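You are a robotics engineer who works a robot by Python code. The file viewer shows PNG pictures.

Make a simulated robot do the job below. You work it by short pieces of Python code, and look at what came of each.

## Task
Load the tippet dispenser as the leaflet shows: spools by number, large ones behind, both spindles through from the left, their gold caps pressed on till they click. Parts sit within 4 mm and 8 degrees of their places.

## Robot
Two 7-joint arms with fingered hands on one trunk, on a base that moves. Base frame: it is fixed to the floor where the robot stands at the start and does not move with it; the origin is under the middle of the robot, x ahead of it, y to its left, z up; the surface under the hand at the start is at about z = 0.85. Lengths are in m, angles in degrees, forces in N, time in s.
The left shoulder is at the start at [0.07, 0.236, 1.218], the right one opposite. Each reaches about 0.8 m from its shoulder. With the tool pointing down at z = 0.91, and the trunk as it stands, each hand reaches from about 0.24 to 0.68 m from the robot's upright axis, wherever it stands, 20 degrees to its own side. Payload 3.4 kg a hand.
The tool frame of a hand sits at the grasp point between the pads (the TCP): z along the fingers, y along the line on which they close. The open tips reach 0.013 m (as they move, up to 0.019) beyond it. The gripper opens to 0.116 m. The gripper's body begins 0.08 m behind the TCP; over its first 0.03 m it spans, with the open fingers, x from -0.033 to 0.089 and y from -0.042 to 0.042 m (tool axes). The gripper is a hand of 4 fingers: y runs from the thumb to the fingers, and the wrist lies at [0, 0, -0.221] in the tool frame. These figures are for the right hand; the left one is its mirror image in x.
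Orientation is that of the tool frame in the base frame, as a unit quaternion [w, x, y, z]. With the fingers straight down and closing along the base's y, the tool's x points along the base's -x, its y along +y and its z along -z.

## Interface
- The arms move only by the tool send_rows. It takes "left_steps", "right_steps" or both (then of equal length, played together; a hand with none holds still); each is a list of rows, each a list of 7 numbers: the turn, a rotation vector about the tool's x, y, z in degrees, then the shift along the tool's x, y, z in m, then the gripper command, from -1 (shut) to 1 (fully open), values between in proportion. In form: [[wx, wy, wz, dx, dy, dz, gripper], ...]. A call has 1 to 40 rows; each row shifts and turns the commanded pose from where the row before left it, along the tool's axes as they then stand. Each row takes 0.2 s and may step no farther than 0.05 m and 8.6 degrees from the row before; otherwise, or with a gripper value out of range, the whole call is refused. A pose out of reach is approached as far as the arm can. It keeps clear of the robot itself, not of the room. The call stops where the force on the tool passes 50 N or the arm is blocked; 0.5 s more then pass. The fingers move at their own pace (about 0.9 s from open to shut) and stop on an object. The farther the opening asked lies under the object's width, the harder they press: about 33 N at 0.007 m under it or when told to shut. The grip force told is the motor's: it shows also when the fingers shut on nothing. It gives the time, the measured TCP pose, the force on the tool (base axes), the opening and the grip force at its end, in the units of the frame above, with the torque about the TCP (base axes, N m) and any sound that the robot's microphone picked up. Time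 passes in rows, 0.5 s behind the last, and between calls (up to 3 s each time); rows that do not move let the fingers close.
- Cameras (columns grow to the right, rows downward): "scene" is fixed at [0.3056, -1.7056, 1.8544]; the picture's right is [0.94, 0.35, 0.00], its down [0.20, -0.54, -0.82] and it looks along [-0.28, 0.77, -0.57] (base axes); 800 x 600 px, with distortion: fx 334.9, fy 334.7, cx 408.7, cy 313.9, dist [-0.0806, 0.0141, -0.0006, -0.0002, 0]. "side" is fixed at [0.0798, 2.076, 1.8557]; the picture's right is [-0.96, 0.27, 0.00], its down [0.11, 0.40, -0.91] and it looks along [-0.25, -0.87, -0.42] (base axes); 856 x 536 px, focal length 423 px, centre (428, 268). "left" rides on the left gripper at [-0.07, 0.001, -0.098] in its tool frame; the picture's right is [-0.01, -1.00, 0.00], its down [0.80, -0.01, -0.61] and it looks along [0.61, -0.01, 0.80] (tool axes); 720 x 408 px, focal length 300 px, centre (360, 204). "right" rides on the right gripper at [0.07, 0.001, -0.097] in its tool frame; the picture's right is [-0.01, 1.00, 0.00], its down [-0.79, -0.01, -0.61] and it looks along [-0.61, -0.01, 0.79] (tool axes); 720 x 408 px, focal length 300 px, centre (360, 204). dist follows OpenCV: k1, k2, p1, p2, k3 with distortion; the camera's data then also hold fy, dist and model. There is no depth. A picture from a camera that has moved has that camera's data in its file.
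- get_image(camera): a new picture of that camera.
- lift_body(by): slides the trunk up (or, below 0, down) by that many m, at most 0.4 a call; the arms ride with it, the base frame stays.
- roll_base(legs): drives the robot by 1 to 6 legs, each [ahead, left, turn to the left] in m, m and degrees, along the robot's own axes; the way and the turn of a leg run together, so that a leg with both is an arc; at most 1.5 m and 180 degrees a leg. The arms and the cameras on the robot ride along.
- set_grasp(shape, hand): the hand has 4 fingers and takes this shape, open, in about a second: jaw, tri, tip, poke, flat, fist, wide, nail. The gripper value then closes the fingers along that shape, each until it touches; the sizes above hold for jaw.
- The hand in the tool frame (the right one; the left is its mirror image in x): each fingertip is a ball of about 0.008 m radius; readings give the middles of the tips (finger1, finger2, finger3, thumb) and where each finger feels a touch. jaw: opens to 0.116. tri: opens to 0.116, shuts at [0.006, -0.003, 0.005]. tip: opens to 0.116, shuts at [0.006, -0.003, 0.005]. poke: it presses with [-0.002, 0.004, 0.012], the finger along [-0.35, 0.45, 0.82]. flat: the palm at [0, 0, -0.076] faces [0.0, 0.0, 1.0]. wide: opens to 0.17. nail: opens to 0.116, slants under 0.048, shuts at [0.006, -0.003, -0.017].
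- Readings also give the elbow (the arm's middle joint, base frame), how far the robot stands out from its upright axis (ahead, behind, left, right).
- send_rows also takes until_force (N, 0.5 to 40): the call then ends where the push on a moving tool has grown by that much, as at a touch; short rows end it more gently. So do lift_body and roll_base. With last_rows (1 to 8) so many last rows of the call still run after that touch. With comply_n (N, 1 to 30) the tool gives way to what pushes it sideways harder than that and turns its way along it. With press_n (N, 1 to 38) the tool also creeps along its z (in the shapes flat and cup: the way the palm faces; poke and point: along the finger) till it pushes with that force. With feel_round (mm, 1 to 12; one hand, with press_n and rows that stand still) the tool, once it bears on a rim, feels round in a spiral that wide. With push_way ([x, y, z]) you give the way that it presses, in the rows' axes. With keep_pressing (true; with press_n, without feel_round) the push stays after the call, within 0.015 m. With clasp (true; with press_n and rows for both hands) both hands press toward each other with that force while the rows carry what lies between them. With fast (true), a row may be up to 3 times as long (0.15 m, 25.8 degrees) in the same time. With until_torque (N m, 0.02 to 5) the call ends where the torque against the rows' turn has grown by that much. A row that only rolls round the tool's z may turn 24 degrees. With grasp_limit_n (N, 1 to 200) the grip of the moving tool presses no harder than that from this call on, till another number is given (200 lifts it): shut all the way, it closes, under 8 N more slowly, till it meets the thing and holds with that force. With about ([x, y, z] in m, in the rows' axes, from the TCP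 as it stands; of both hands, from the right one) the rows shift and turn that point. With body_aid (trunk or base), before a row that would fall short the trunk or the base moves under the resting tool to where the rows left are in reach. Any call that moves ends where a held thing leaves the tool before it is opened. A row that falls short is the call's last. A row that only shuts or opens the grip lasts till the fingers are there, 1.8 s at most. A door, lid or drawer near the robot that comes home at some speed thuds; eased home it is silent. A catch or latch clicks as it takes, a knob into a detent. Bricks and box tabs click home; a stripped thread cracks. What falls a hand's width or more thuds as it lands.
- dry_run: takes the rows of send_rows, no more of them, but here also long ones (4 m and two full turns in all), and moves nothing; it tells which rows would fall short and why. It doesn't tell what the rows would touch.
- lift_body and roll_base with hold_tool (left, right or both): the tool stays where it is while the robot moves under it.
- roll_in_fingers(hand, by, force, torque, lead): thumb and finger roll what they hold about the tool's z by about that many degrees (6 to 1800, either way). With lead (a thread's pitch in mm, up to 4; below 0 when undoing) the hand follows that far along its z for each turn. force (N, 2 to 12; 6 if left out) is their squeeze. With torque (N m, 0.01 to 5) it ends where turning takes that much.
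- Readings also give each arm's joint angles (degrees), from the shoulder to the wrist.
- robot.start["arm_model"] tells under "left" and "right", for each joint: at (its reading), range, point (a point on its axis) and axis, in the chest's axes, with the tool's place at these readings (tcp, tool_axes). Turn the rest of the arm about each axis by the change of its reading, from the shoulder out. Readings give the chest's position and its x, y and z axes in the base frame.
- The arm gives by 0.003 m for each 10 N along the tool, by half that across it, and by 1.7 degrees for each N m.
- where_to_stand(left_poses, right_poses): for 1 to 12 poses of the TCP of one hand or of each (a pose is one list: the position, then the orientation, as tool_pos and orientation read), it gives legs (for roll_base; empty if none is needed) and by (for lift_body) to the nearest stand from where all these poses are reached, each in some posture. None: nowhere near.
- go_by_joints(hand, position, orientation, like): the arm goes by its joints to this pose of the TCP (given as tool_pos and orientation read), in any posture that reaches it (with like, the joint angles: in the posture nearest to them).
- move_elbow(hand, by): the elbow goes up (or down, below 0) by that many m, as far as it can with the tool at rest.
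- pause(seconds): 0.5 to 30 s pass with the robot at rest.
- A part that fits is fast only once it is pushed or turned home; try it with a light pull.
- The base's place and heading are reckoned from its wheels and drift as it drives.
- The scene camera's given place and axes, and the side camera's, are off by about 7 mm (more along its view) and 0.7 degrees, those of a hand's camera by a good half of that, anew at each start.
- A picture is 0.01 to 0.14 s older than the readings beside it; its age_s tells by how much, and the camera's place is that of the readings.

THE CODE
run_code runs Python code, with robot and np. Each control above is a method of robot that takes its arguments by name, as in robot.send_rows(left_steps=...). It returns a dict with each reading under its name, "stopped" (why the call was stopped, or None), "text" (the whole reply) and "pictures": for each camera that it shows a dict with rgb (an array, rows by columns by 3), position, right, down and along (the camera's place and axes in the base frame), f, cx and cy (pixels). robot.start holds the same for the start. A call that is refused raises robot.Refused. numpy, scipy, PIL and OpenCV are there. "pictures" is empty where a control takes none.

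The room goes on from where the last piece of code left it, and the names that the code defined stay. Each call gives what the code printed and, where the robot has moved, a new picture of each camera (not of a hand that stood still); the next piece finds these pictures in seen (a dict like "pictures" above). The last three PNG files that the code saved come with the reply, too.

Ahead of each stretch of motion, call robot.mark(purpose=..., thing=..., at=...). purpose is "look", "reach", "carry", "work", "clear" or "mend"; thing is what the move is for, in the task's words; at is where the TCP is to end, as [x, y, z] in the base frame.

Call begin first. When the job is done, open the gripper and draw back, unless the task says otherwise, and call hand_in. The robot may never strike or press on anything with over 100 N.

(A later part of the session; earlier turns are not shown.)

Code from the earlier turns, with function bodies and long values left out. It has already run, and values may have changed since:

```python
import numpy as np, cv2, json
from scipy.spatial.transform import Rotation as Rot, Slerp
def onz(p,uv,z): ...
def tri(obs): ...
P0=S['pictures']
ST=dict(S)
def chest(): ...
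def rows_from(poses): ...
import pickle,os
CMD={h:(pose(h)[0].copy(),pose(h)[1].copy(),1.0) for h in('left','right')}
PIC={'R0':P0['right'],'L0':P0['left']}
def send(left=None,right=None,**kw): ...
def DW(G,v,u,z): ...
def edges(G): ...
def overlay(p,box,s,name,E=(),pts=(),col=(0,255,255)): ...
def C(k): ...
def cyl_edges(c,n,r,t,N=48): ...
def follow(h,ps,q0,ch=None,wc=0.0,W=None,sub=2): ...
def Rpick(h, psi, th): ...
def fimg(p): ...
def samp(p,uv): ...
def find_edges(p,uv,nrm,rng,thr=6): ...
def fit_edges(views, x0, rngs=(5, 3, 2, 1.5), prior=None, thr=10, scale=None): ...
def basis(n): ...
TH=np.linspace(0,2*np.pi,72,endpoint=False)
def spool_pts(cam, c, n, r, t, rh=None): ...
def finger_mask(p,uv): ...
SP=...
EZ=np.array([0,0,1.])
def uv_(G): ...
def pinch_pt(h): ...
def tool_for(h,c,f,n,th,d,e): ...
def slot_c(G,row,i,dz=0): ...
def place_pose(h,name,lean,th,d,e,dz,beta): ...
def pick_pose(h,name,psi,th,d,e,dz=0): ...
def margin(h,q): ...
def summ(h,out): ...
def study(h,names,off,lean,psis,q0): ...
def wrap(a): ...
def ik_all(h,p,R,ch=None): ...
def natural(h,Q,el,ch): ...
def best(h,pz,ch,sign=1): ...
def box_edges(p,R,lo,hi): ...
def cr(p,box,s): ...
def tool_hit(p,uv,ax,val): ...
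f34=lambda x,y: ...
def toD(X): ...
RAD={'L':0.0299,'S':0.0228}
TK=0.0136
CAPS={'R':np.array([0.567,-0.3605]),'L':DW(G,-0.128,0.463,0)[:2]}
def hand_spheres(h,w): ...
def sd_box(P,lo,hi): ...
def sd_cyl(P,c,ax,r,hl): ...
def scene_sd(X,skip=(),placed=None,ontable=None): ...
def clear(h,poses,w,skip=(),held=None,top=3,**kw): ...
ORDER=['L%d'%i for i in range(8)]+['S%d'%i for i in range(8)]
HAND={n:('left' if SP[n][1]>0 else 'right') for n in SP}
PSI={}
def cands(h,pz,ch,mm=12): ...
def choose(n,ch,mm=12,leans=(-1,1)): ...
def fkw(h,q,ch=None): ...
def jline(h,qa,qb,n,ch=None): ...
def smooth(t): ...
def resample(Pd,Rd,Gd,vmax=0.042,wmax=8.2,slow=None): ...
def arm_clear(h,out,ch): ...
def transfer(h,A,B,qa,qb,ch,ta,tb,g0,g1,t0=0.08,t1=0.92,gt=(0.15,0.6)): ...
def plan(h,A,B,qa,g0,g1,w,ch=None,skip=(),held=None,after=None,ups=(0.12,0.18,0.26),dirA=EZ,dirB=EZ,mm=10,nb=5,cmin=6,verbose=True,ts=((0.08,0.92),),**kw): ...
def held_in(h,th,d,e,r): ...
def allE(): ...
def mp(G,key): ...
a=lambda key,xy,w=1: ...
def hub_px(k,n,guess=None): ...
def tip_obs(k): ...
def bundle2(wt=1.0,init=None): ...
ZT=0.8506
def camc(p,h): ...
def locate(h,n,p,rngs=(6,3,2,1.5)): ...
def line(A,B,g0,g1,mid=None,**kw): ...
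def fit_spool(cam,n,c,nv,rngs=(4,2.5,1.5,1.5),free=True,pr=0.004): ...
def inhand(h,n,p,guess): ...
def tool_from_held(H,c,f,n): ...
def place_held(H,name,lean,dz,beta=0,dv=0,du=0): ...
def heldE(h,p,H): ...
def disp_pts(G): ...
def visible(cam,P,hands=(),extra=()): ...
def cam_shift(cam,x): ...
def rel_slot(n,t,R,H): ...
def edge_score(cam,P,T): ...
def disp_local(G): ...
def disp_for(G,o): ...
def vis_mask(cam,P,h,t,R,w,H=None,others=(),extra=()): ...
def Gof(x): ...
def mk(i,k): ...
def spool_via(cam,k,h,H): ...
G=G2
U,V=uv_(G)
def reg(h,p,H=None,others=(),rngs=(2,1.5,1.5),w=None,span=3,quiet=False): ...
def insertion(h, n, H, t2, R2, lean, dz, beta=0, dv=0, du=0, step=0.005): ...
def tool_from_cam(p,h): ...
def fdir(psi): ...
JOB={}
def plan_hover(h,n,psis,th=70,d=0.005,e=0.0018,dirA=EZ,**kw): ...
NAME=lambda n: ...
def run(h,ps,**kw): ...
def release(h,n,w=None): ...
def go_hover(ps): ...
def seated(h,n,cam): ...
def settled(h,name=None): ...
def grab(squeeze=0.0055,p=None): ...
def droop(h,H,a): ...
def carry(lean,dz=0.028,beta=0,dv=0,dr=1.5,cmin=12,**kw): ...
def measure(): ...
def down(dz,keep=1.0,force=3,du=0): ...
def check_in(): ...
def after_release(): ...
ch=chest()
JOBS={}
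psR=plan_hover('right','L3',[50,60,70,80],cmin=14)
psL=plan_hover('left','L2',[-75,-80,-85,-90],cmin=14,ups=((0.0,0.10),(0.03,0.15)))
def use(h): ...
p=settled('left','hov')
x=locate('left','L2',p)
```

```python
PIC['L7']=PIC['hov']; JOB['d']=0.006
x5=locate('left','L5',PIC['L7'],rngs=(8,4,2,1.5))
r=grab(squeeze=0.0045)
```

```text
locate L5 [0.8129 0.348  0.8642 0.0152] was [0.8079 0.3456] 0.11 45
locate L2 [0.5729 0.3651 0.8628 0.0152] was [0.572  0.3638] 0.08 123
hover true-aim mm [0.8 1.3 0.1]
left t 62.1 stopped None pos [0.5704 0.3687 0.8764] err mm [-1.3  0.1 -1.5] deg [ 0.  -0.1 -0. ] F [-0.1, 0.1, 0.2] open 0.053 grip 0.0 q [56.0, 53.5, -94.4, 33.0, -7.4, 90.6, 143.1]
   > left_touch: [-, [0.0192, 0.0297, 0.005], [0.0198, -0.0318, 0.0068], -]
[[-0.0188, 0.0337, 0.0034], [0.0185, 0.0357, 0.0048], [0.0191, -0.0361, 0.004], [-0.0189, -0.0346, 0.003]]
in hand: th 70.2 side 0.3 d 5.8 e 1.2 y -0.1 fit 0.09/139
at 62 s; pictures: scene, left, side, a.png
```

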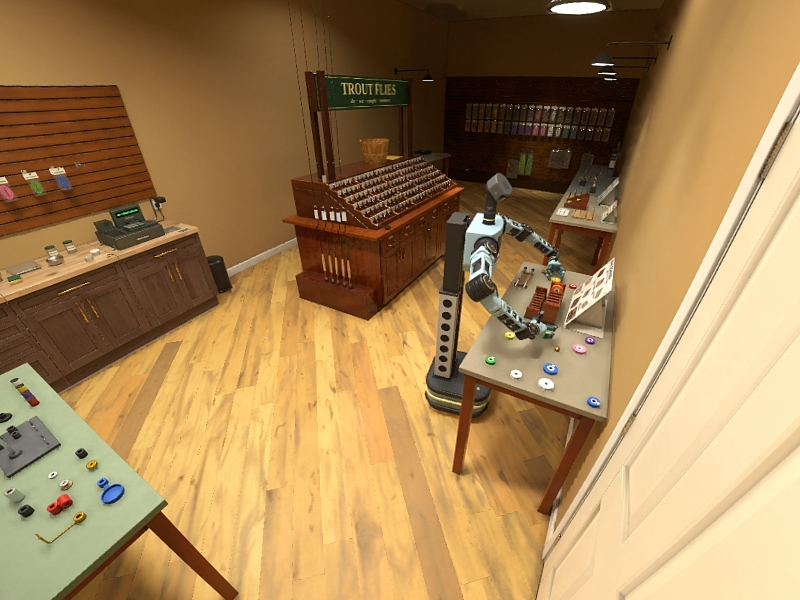

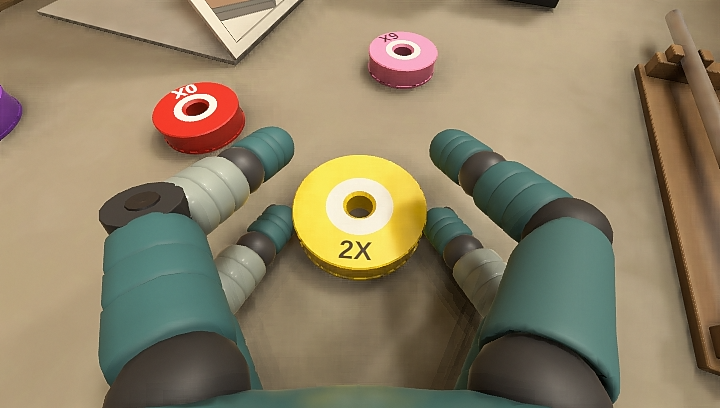

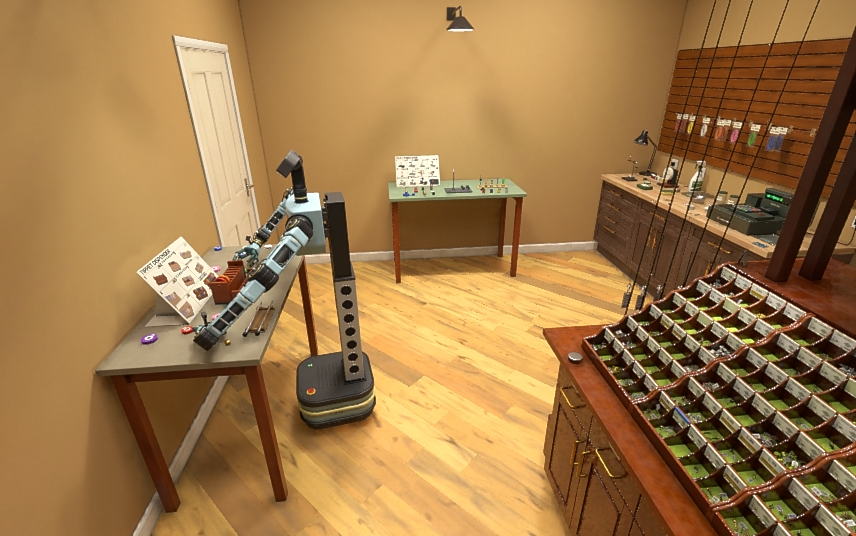

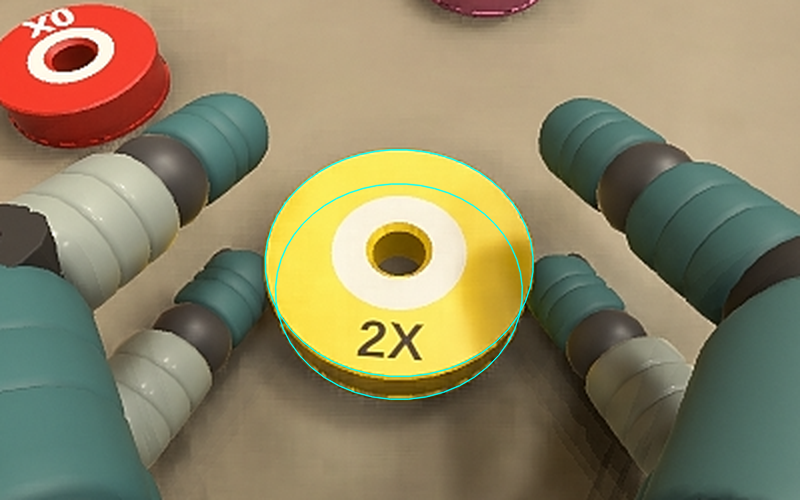

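```python
SP['L5']=tuple(x5[:2])
o=carry(+1,dz=0.029,dr=2.5)
H=JOB['H']
for dz in(0.022,0.02,0.018,0.016,0.014): print(dz,clear('left',[place_held(H,'L2',1,dz)],JOB['w'],('L2',)))
```

```text
n 29 m 24 j7 dq 10 (-0.5, 'table') (29.6, 'pL1') up 0.18 [ 88  34 -92  98 -82  74  52]
   n 29 m 24 j7 dq 10 (-0.5, 'table') (30.6, 'pL1') up 0.18 [ 88  34 -91  98 -82  74  52]
left t 68.4 stopped None pos [0.5509 0.045  0.9809] err mm [ 0.3 -0.2 -3.7] deg [-0.   0.2 -0. ] F [-0.2, 0.3, -0.2] open 0.0532 grip 0.0 q [85.7, 34.7, -89.3, 98.3, -83.3, 74.9, 52.2]
   > left_touch: [-, [0.0188, 0.028, 0.0058], [0.019, -0.0293, 0.0063], -]
in hand: th 73.5 side -0.7 d 6.4 e 0.7 y -0.2 fit 0.26/113
reg shift(v,u,z) mm [-1.7  0.8 -0.2] turn [ 0.08 -0.04 -0.15] fit 0.19/150
spool vs seat (v,u,z) mm [ 0.4 -0.4 26.8] tilt -0.7 yaw 1.0
true-aim (v,u,z) [ 0.3 -0.8 -1.7]
0.022 [(0.4, 'pL1'), (9.6, 'pL0'), (19.3, 'rear')]
0.02 [(-0.5, 'pL1'), (9.2, 'pL0'), (17.3, 'rear')]
0.018 [(-1.3, 'pL1'), (8.9, 'pL0'), (15.3, 'rear')]
0.016 [(-2.0, 'pL1'), (8.7, 'pL0'), (13.3, 'rear')]
0.014 [(-2.5, 'pL1'), (8.4, 'pL0'), (11.3, 'rear')]
at 68 s; pictures: scene, left, side, a.png
```

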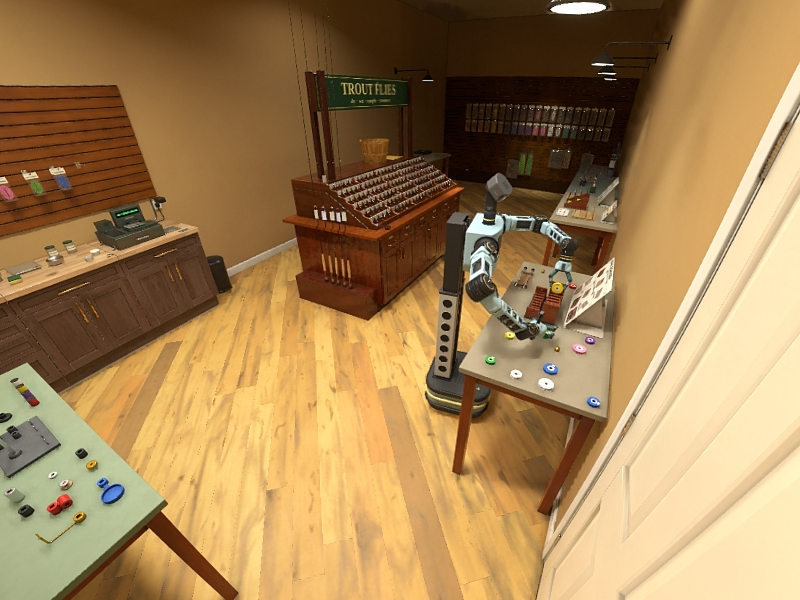

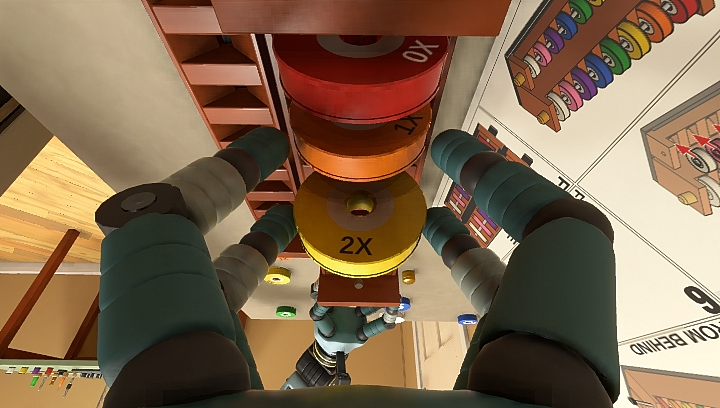

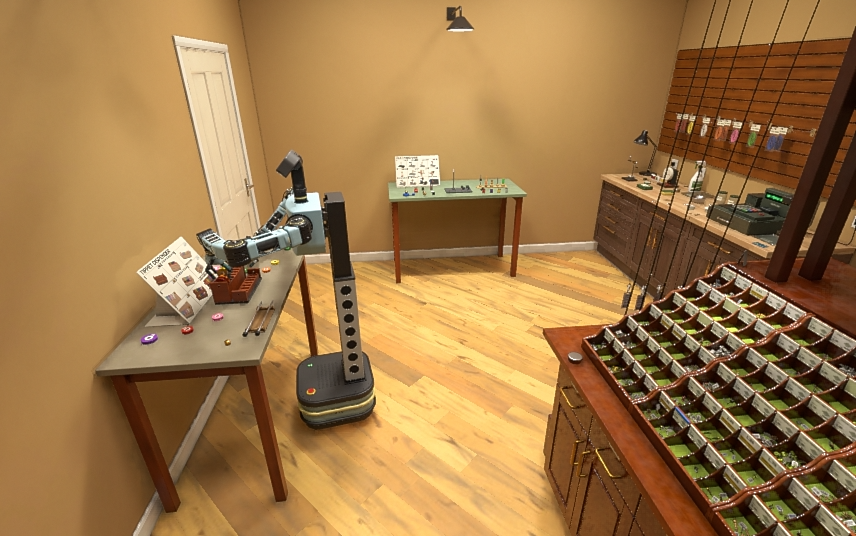

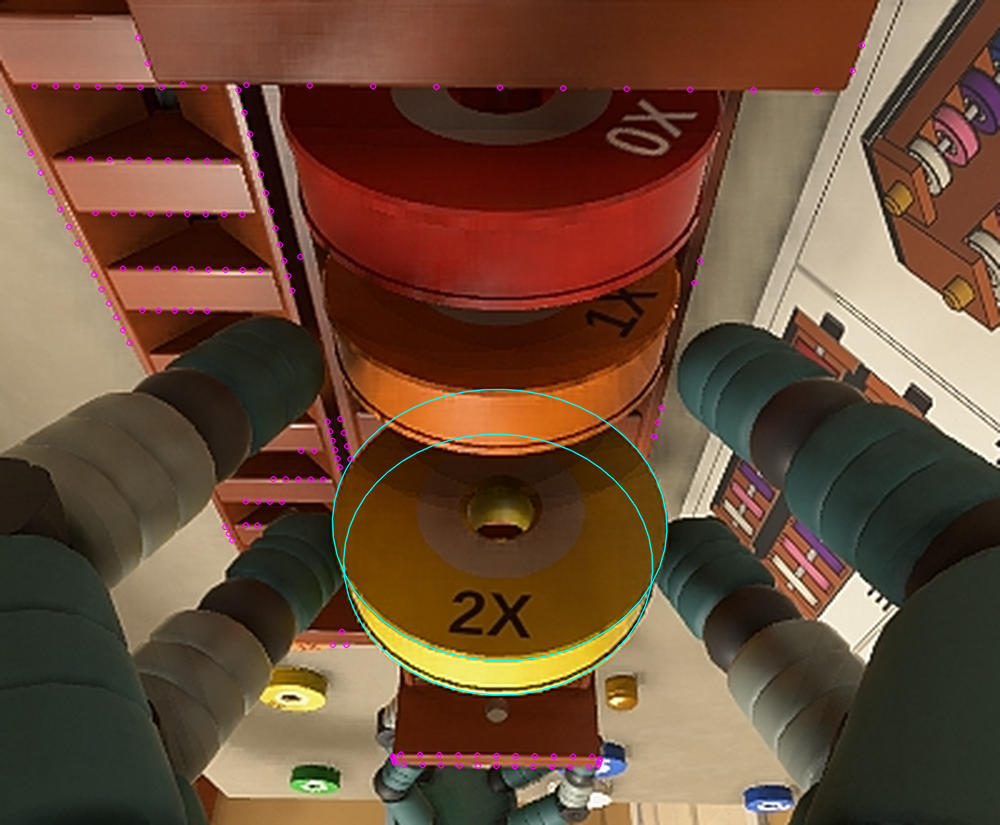

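```python
def unoccluded(cam,P,skip=()):
    o=cam['position']; d=P-o; L=np.linalg.norm(d,axis=1); d=d/L[:,None]; ts=np.arange(0.003,0.12,0.002); X=P[:,None]-d[:,None]*ts[None,:,None]; ok=np.ones(len(P),bool)
    for k,v in scene_sd(X,skip,ontable=()).items():
        if k in('rear','front','endR','endF') or k[0]=='p': ok&=~((v<0.002)&(ts[None]<L[:,None])).any(1)
    return ok
def spool_full(cam,c,nv,r0,rh,ri):
    a,b=basis(nv); rad=np.outer(np.cos(TH),a)+np.outer(np.sin(TH),b); tan=np.cross(nv,rad); top=c+nv*TK/2; bot=c-nv*TK/2+r0*rad
    side=((cam['position']-bot)*rad).sum(1)/np.linalg.norm(cam['position']-c)
    return np.vstack([top+r0*rad,bot,top+rh*rad,top+ri*rad]),np.vstack([tan]*4),side
RH={'L':0.01528,'S':0.0116}; RI={'L':0.0074,'S':0.0072}
def fit_spool(cam,n,c,nv,rngs=(4,2.5,1.5,1.5),pr=0.003,back=True,free_r=False,occl=True):
    r0=RAD[n[0]]; a,b=basis(nv); P,_,side=spool_full(cam,c,nv,r0,RH[n[0]],RI[n[0]]); ok=np.ones(288,bool)
    ok[72:144]=(side>0.2)&back; ok[:72]=(side<-0.02)|(side>0.2)
    if occl: ok&=unoccluded(cam,P,(n,))
    if n[1]=='7': ok[144:216]=False
    def un(x):
        m=nv+a*x[3]+b*x[4]; return x[:3],m/np.linalg.norm(m)
    def v(x):
        cc,m=un(x); P,Tn,_=spool_full(cam,cc,m,r0,x[5],x[6]); return cam,P,Tn,ok
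    sr=0.001 if free_r else 0.00003
    x,e,N,T=fit_edges([v],[*c,0,0,RH[n[0]],RI[n[0]]],rngs=rngs,thr=5,prior=lambda y:np.r_[(y[:3]-c)/pr*0.3,y[3:5]/0.06*0.3,(y[5]-RH[n[0]])/sr*0.3,(y[6]-RI[n[0]])/sr*0.3],scale=[1e-3]*3+[0.02]*2+[1e-4]*2)
    if free_r: print('radii',x[5:])
    return (*un(x),x[5],e,N)
for k,h,n,Hh in(('R8','right','L0',held_in('right',73,0.009,0.002,0.03)),('grip','left','L2',held_in('left',70,0.006,0.0012,0.03)),('pre','left','L2',JOB['H'])):
    cam=camc(PIC[k],h); t,R=tool_from_cam(PIC[k],h)
    fit_spool(cam,n,t+R@Hh[0],R@Hh[1],free_r=True,occl=(k=='pre'))
    for back in(False,True):
        c,nv,_,e,N=fit_spool(cam,n,t+R@Hh[0],R@Hh[1],back=back,occl=(k=='pre')); nl=R.T@nv; print(k,back,np.round(R.T@(c-t)*1e3,1),'th %.1f side %.1f'%(np.degrees(np.arctan2(abs(nl[0]),-nl[2])),np.degrees(nl[1])),round(e,2),N)
o=measure()
```

```text
radii [0.0153 0.0074]
R8 False [-18.5   0.6  14.5] th 73.1 side 0.2 0.11 204
R8 True [-18.5   0.6  14.5] th 73.1 side 0.1 0.1 223
radii [0.0152 0.0074]
grip False [18.2 -0.1 11. ] th 70.4 side 0.2 0.1 200
grip True [18.2 -0.1 10.9] th 70.4 side 0.2 0.11 215
radii [0.0152 0.0075]
pre False [18.4 -0.3 12. ] th 74.9 side 0.0 0.15 144
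pre True [18.4 -0.4 12. ] th 74.9 side 0.0 0.16 161
in hand: th 74.8 side 0.0 d 7.0 e 1.3 y -0.4 fit 0.17/160
reg shift(v,u,z) mm [-1.7  0.8 -0.2] turn [ 0.08 -0.04 -0.15] fit 0.19/152
spool vs seat (v,u,z) mm [ 0.6 -1.2 26.2] tilt -2.0 yaw 0.2
true-aim (v,u,z) [ 0.3 -0.8 -1.7]
at 68 s; pictures: a.png
```

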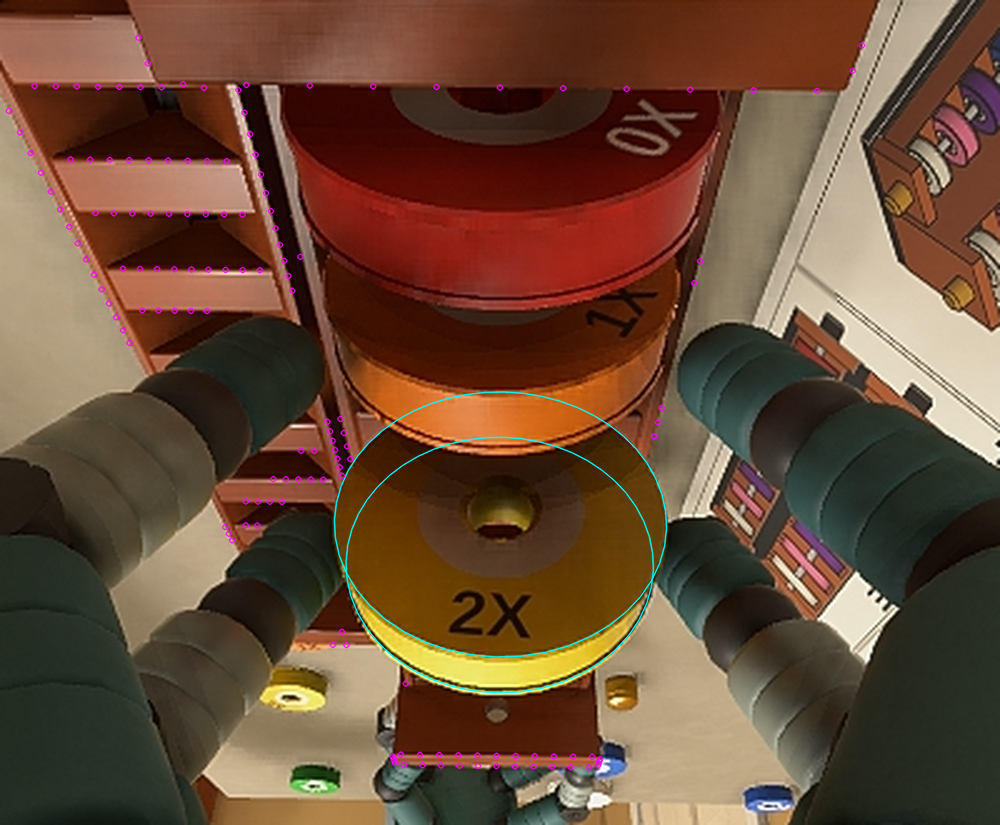

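```python
r=down(0.0225,keep=0.35); o=measure()
H=JOB['H']
for dz in(0.02,0.018,0.016,0.014): print(dz,clear('left',[place_held(H,'L2',1,dz+0.0015)],JOB['w'],('L2',)))
```

```text
clear [(1.6, 'pL1'), (10.1, 'pL0'), (21.9, 'rear')]
left t 69.3 stopped None pos [0.5524 0.0441 0.9801] err mm [ 1.1 -0.9 -0.6] deg [-0.1  0.1 -0. ] F [-0.9, -0.9, 0.7] open 0.0529 grip 0.1 q [86.2, 33.3, -90.0, 97.6, -84.4, 75.7, 53.2]
   > left_touch: [-, [0.0187, 0.0287, 0.0056], [0.0174, -0.0291, 0.0066], -]
in hand: th 75.1 side -0.4 d 6.5 e 1.0 y 0.1 fit 0.21/153
reg shift(v,u,z) mm [-1.1  0.2 -0.2] turn [0.   0.06 0.04] fit 0.15/167
spool vs seat (v,u,z) mm [ 1.4 -1.6 22.8] tilt -0.5 yaw 0.6
true-aim (v,u,z) [ 0.9 -1.7 -0.9]
0.02 [(1.2, 'pL1'), (9.7, 'pL0'), (20.0, 'rear')]
0.018 [(0.3, 'pL1'), (9.3, 'pL0'), (18.0, 'rear')]
0.016 [(-0.5, 'pL1'), (8.9, 'pL0'), (16.0, 'rear')]
0.014 [(-1.2, 'pL1'), (8.6, 'pL0'), (14.0, 'rear')]
at 69 s; pictures: scene, left, side, a.png
```

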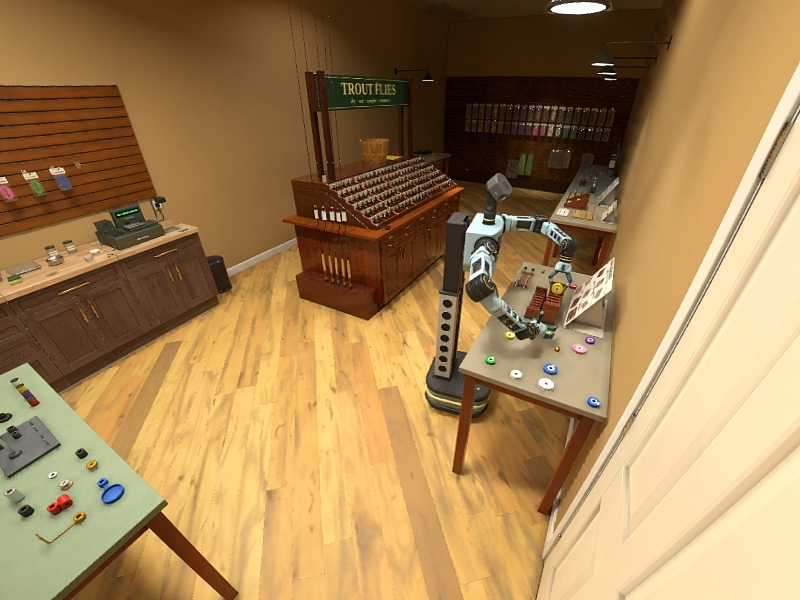

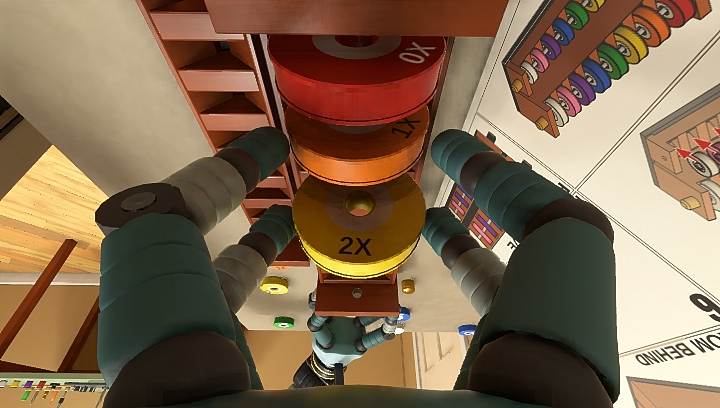

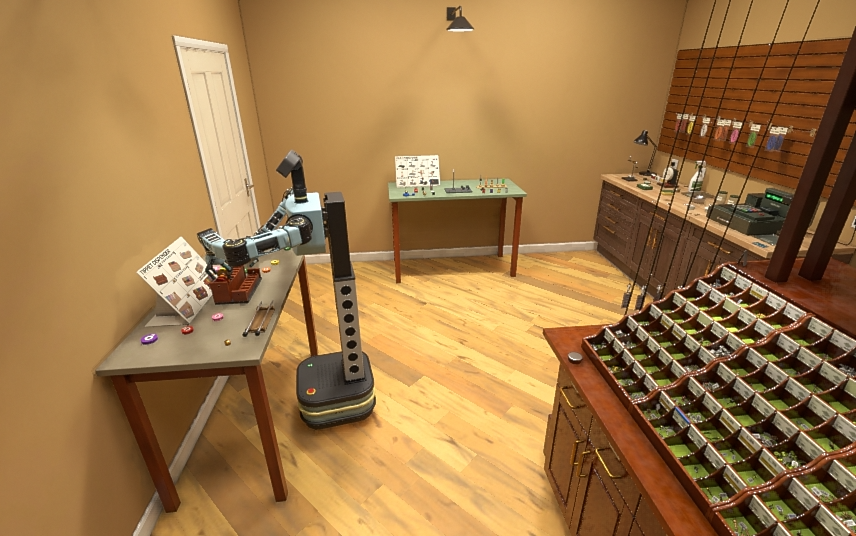

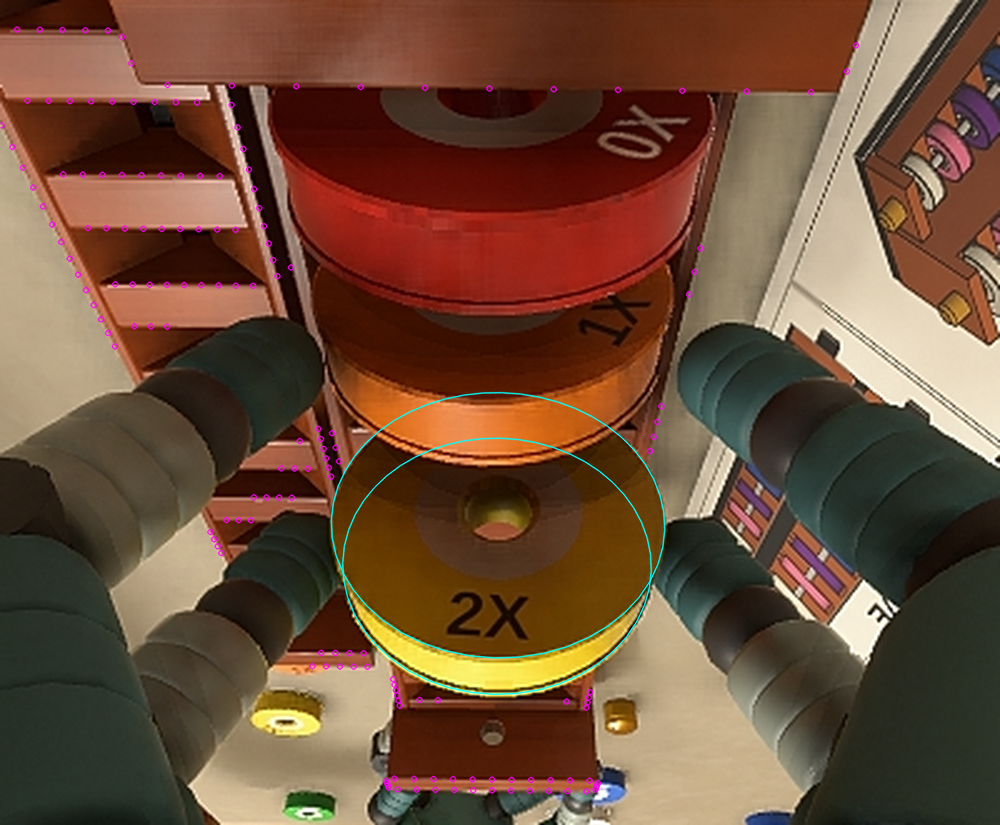

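```python
def down(dz,keep=1.0,force=3,du=0,step=0.005,first=0.0008):
    h,n,H=JOB['h'],JOB['n'],JOB['H']; t2=JOB['t2'].copy(); t,_=tool_from_cam(PIC['pre'],h); t2-=(1-keep)*(t-CMD[h][0])
    p,R,g=CMD[h]; B=place_held(H,n,JOB['lean'],dz,JOB['beta'],JOB['dv'],du); Bp=B[0]-(t2-p); BR=(R@JOB['R2'].T)@B[1]
    drop=p[2]-Bp[2]; N=max(2,int(np.ceil((drop-first)/step))); zs=np.r_[first,first+(drop-first)*np.arange(1,N+1)/N]
    ps=[(p,R,g)]+[(np.r_[Bp[:2],p[2]-z],BR,g) for z in zs]; print('clear',clear(h,ps,JOB['w'],(n,)),'shift',np.round((toD(Bp)-toD(p))*1e3,1))
    robot.mark(purpose='carry',thing=NAME(n),at=ps[-1][0].tolist())
    return send(**{h:ps},**({'until_force':force} if force else {}))
r=down(0.0155,keep=1,step=0.0025); o=measure()
```

```text
clear [(-1.1, 'pL1'), (6.8, 'pL0'), (14.9, 'rear')] shift [-1.6  1.5 -7.2]
left t 70.5 stopped None pos [0.5504 0.0444 0.9723] err mm [ 0.4 -2.4 -1.2] deg [-0.1  0.4 -0.3] F [1.3, -0.8, 0.1] open 0.0539 grip 0.0 q [85.7, 33.7, -90.7, 98.2, -85.1, 75.3, 53.9]
   > left_touch: [-, [0.0182, 0.0284, 0.0057], [0.0185, -0.029, 0.0066], [-0.0178, -0.0278, 0.0067]]
in hand: th 78.9 side -0.5 d 6.3 e 1.0 y 0.0 fit 0.19/96
reg shift(v,u,z) mm [-1.3  0.2  0.6] turn [ 0.12  0.04 -0.02] fit 0.22/191
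spool vs seat (v,u,z) mm [-1.2  0.5 15.7] tilt -3.8 yaw 0.1
true-aim (v,u,z) [-0.3 -0.7 -1. ]
at 70 s; pictures: scene, left, side, a.png
```

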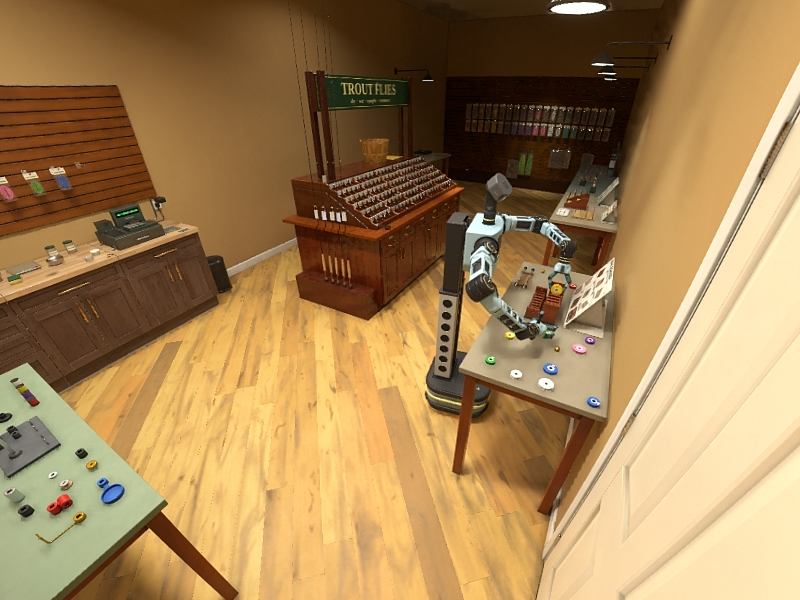

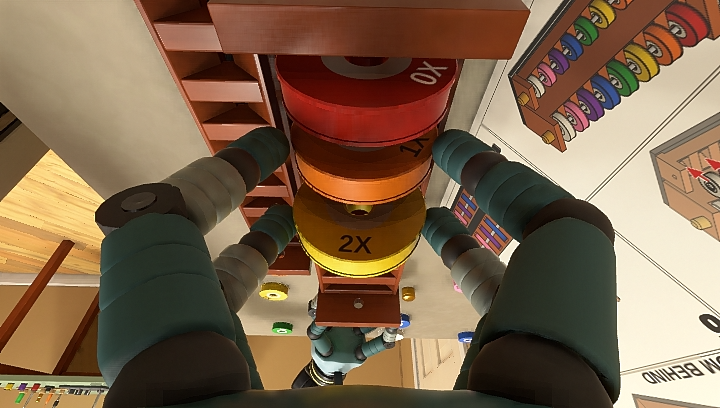

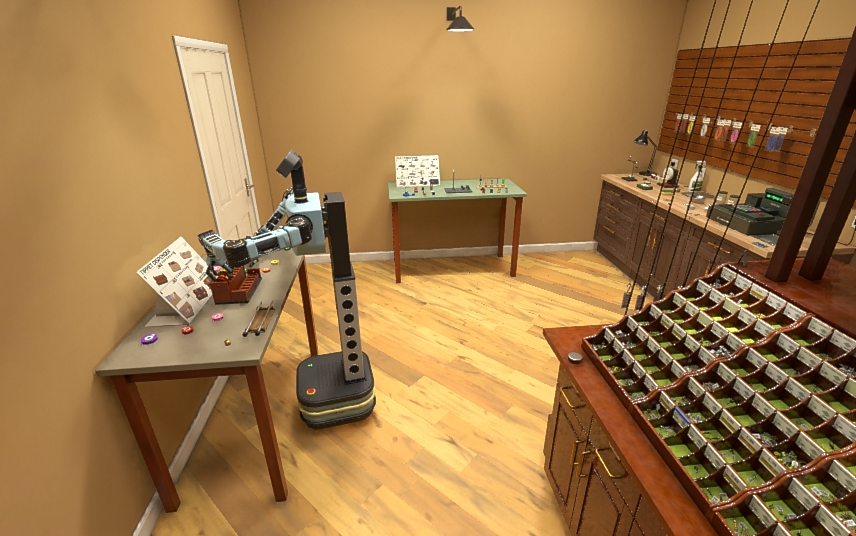

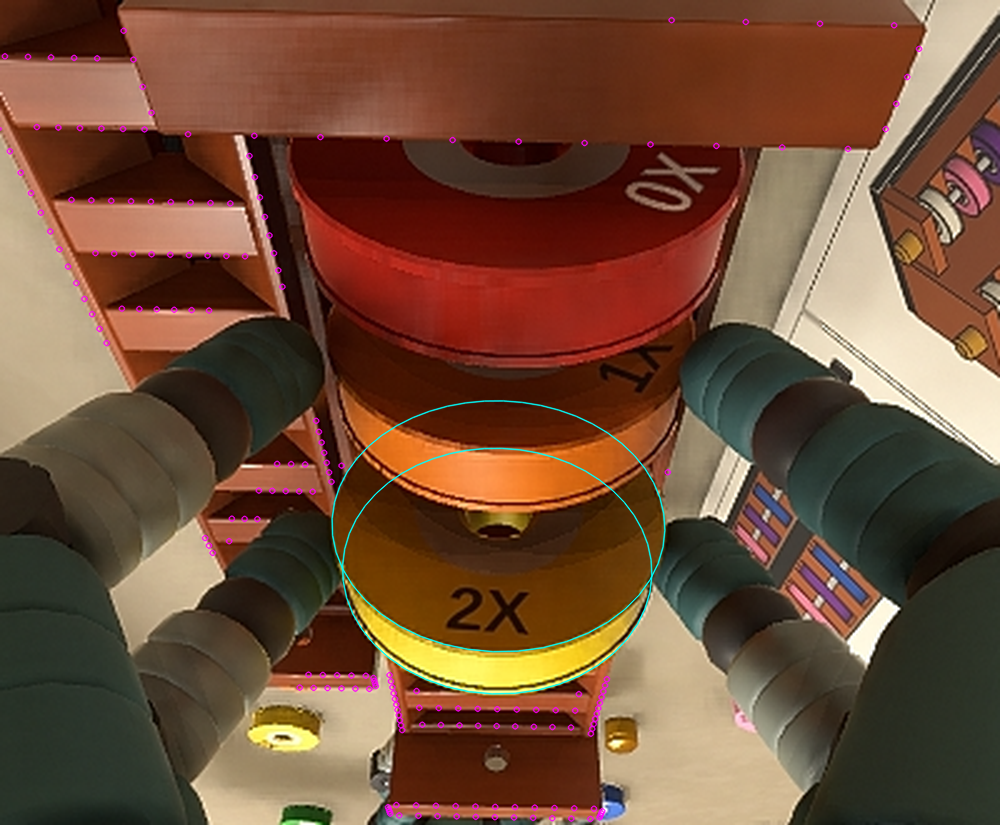

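```python
release('left','L2'); p=settled('left','rel'); c2,t2,R2,Pv=reg('left',p)
overlay(c2,(160,0,560,330),2.5,'a.png',sum([cyl_edges(slot_c(G,'L',i,-0.0015),U,RAD['L'],TK) for i in range(3)],[]))
```

```text
left t 71.2 stopped None pos [0.5509 0.0464 0.9707] err mm [ 0.9 -0.4 -2.8] deg [-0.1  0.4 -0.2] F [0.2, -0.7, 0.6] open 0.0697 grip 0.0 q [85.6, 33.6, -90.7, 97.9, -85.1, 75.3, 53.8]
reg shift(v,u,z) mm [-0.9  0.4  0.7] turn [ 0.09  0.08 -0.02] fit 0.22/288
at 71 s; pictures: scene, left, side, a.png
```

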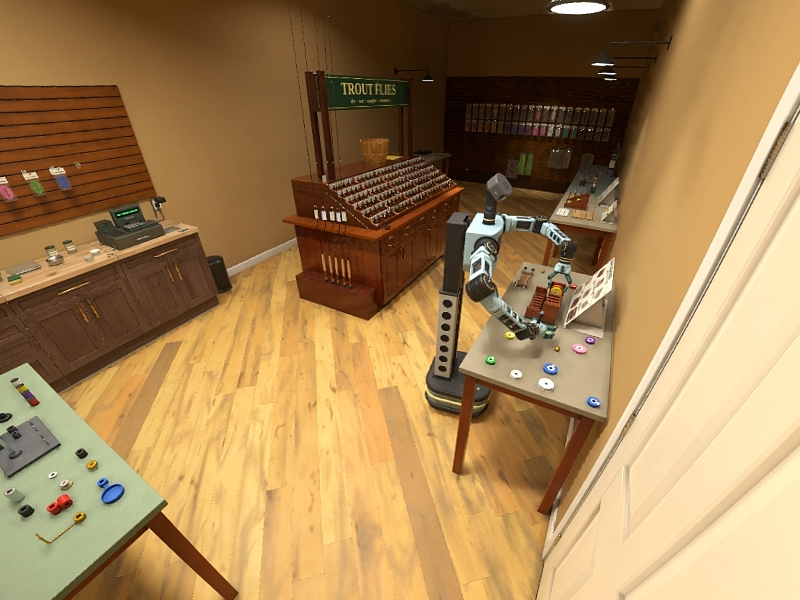

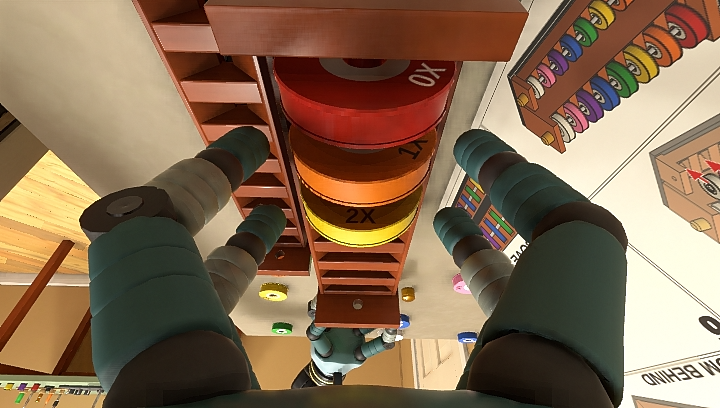

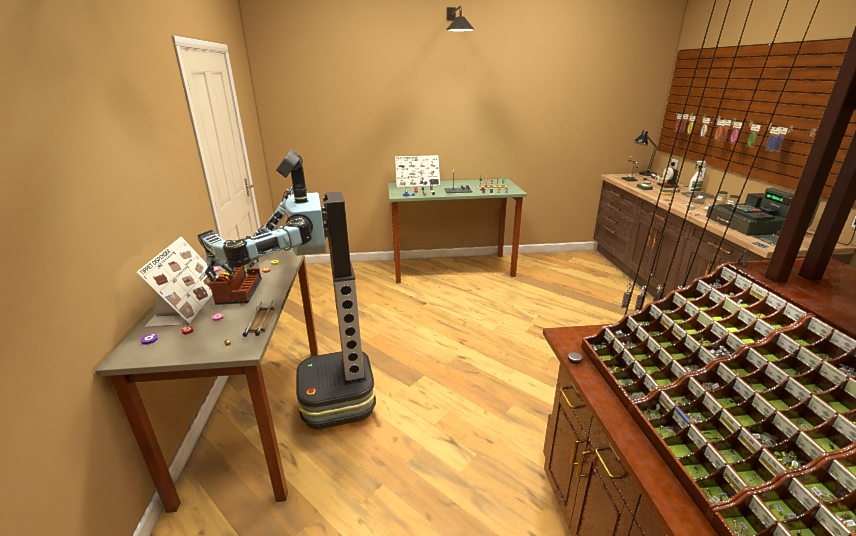

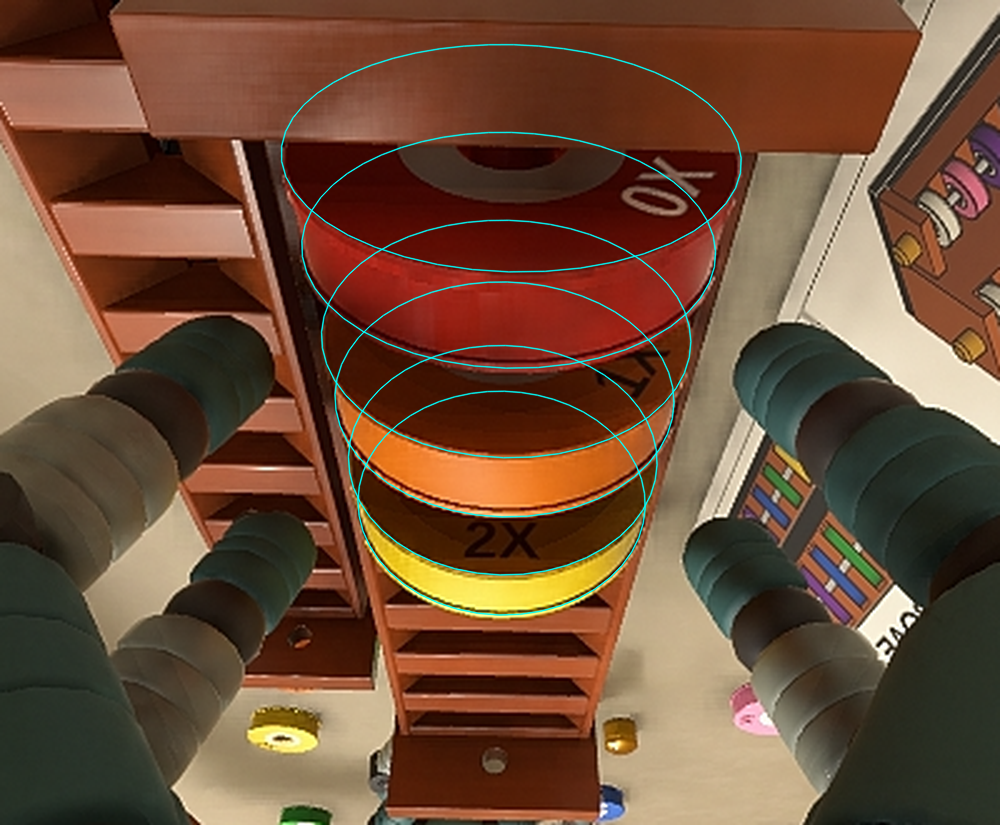

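```python
cam=camc(PIC['L7'],'left'); print('leaflet corner',toD(onz(cam,(251,92),0.857)),'stand corner',toD(onz(cam,(71,43),ZT)))
psL=plan_hover('left','L5',[-15,-20,-25,-30],cmin=16,d=0.006); JOBS['left']=dict(JOB)
print(robot.dry_run(left_steps=rows_from(psL))['text'][:300])
```

```text
leaflet corner [0.0889 0.3004 0.857 ] stand corner [0.2886 0.2909 0.8506]
 psi -15 (21.6, 'S0') no plan
 psi -20 (25.6, 'S0') n 36 m 5 j7 (7.3, 'pL1') (22.5, 'leaflet') 0.26 [ 56  42 -83  43  16  19 150]
 psi -25 (30.9, 'S0') n 35 m 2 j7 (7.3, 'pL1') (24.4, 'leaflet') 0.26 [ 59  38 -89  34  14  29 154]
 psi -30 (33.1, 'S0') n 35 m 2 j7 (7.3, 'pL1') (27.9, 'leaflet') 0.26 [ 61  28 -93  11  11  45 159]
every row is in reach
left fingertips at the last pose, as now bent (base frame): [[0.827, 0.387, 0.921], [0.816, 0.391, 0.885], [0.787, 0.312, 0.885], [0.799, 0.307, 0.921]]
at 71 s; pictures: scene, side
```

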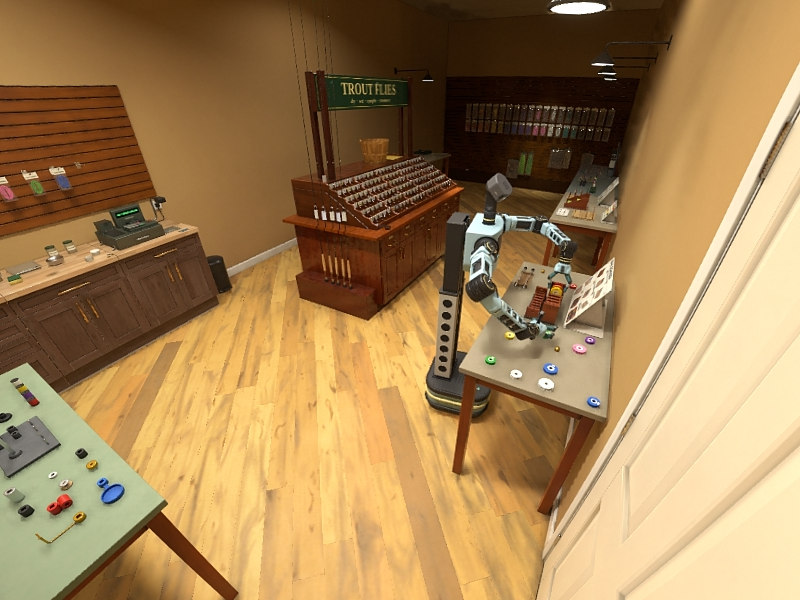

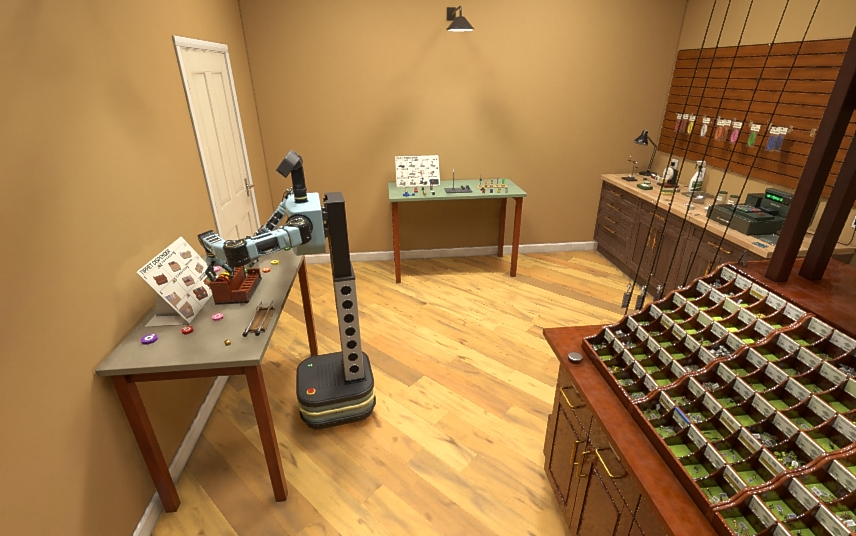

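```python
dB=-V*0.9+EZ*0.55+U*0.25
psL=plan_hover('left','L5',[-15,-20,-25],cmin=24,d=0.006,dirB=dB,ups=((0.14,0.15),(0.16,0.22),(0.2,0.28))); JOBS['left']=dict(JOB)
print(robot.dry_run(left_steps=rows_from(psL))['text'][:100])
o=follow('left',psL,ST['left_joint angles'],wc=0.05); print(np.round([x[0] for x in o[::4]]))
```

```text
psi -15 (21.6, 'S0') n 22 m 2 j5 (7.3, 'pL1') (47.7, 'leaflet') (0.16, 0.22) [  54   44  -79   50 -149  -11  -46]
 psi -20 (25.6, 'S0') n 22 m 14 j5 (7.3, 'pL1') (49.6, 'leaflet') (0.16, 0.22) [  62   42  -97   43 -143  -21  -41]
 psi -25 (30.9, 'S0') n 23 m 18 j4 (7.3, 'pL1') (51.6, 'leaflet') (0.16, 0.22) [  67   37 -112   34 -139  -32  -35]
every row is in reach
left fingertips at the last pose, as now bent (base frame): [[0.83, 0.386, 0.9
[[  86.   34.  -91.   98.  -85.   75.   54.]
 [  91.   51.  -85.  112.  -87.   73.   46.]
 [  87.   74.  -86.  125. -105.   55.   23.]
 [  80.   84.  -91.  123. -124.   32.   -2.]
 [  73.   81.  -95.  105. -138.    7.  -24.]
 [  72.   56. -106.   62. -144.  -21.  -39.]]
at 71 s; pictures: scene, side
```

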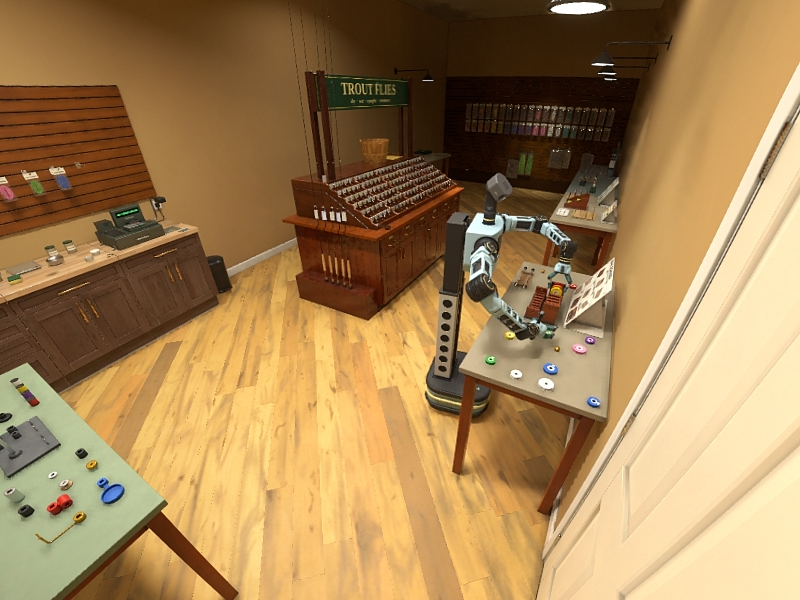

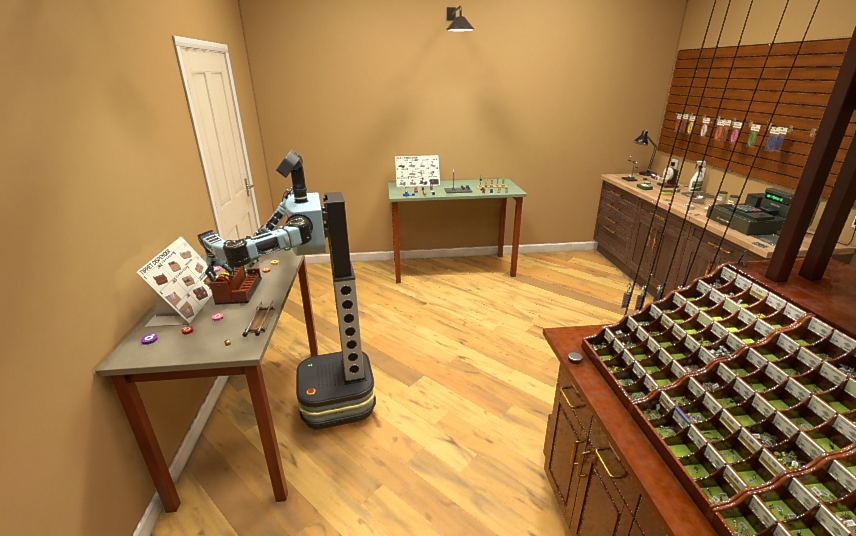

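```python
use('left'); go_hover(psL); os.replace('a.png','b.png')
use('right'); JOB['d']=0.006; r=grab(squeeze=0.005)
assert ST.get('right_touch') and sum(t is not None for t in ST['right_touch'])==2
o=carry(-1,dz=0.027,dr=2.0)
```

```text
left t 76.3 stopped None pos [0.8046 0.3521 0.9044] err mm [ 0.9 -0.2 -2.4] deg [-0.1  0.   0.1] F [-0.5, 0.0, -0.5] open 0.0715 grip 0.0 q [70.1, 45.4, -107.7, 46.9, -143.9, -25.6, -35.0]
locate L5 [0.8119 0.3459 0.862  0.0152] was [0.8129 0.348 ] 0.14 123
locate L3 [ 0.5111 -0.2545  0.8619  0.0153] was [ 0.5094 -0.2534] 0.1 122
hover true-aim mm [-0.2 -2.7 -0.9]
right t 79.2 stopped None pos [ 0.5097 -0.2577  0.8781] err mm [ 0.6 -0.9  0.3] deg [-0.   0.   0.1] F [-0.5, 0.7, 0.8] open 0.0532 grip 0.1 q [49.6, 82.4, -97.6, 100.2, 12.4, 38.2, 130.2]
   > right_touch: [-, [-0.0177, 0.0286, 0.0064], [-0.0182, -0.0289, 0.005], -]
[[0.019, 0.0351, 0.0054], [-0.019, 0.0355, 0.0058], [-0.0187, -0.0357, 0.0051], [0.0194, -0.034, 0.004]]
in hand: th 71.0 side 0.1 d 5.7 e 1.5 y 0.3 fit 0.13/218
   n 29 m 31 j7 dq 7 (-1.1, 'table') (31.7, 'endR') up 0.18 [ 87  35 -91 105 -90  71  80]
   n 29 m 30 j7 dq 7 (-1.1, 'table') (31.9, 'endR') up 0.18 [ 87  35 -91 105 -90  71  80]
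right t 86.1 stopped None pos [ 0.5399 -0.0256  0.9827] err mm [1.  0.1 0.2] deg [0.1 0.1 0. ] F [-0.3, -0.6, -0.9] open 0.0527 grip 0.0 q [90.1, 34.9, -93.7, 105.7, -88.1, 69.5, 79.8]
   > right_touch: [-, [-0.0179, 0.0286, 0.0061], [-0.0189, -0.0278, 0.0061], -]
in hand: th 71.3 side -0.0 d 7.6 e 2.8 y 0.3 fit 0.08/220
reg shift(v,u,z) mm [ 0.9  0.5 -0.9] turn [-0.01 -0.04 -0.1 ] fit 0.12/186
spool vs seat (v,u,z) mm [ 1.7  0.7 26.5] tilt -1.6 yaw -0.1
true-aim (v,u,z) [ 1.7 -0.3  1.5]
at 86 s; pictures: scene, right, left, side, b.png, a.png
```

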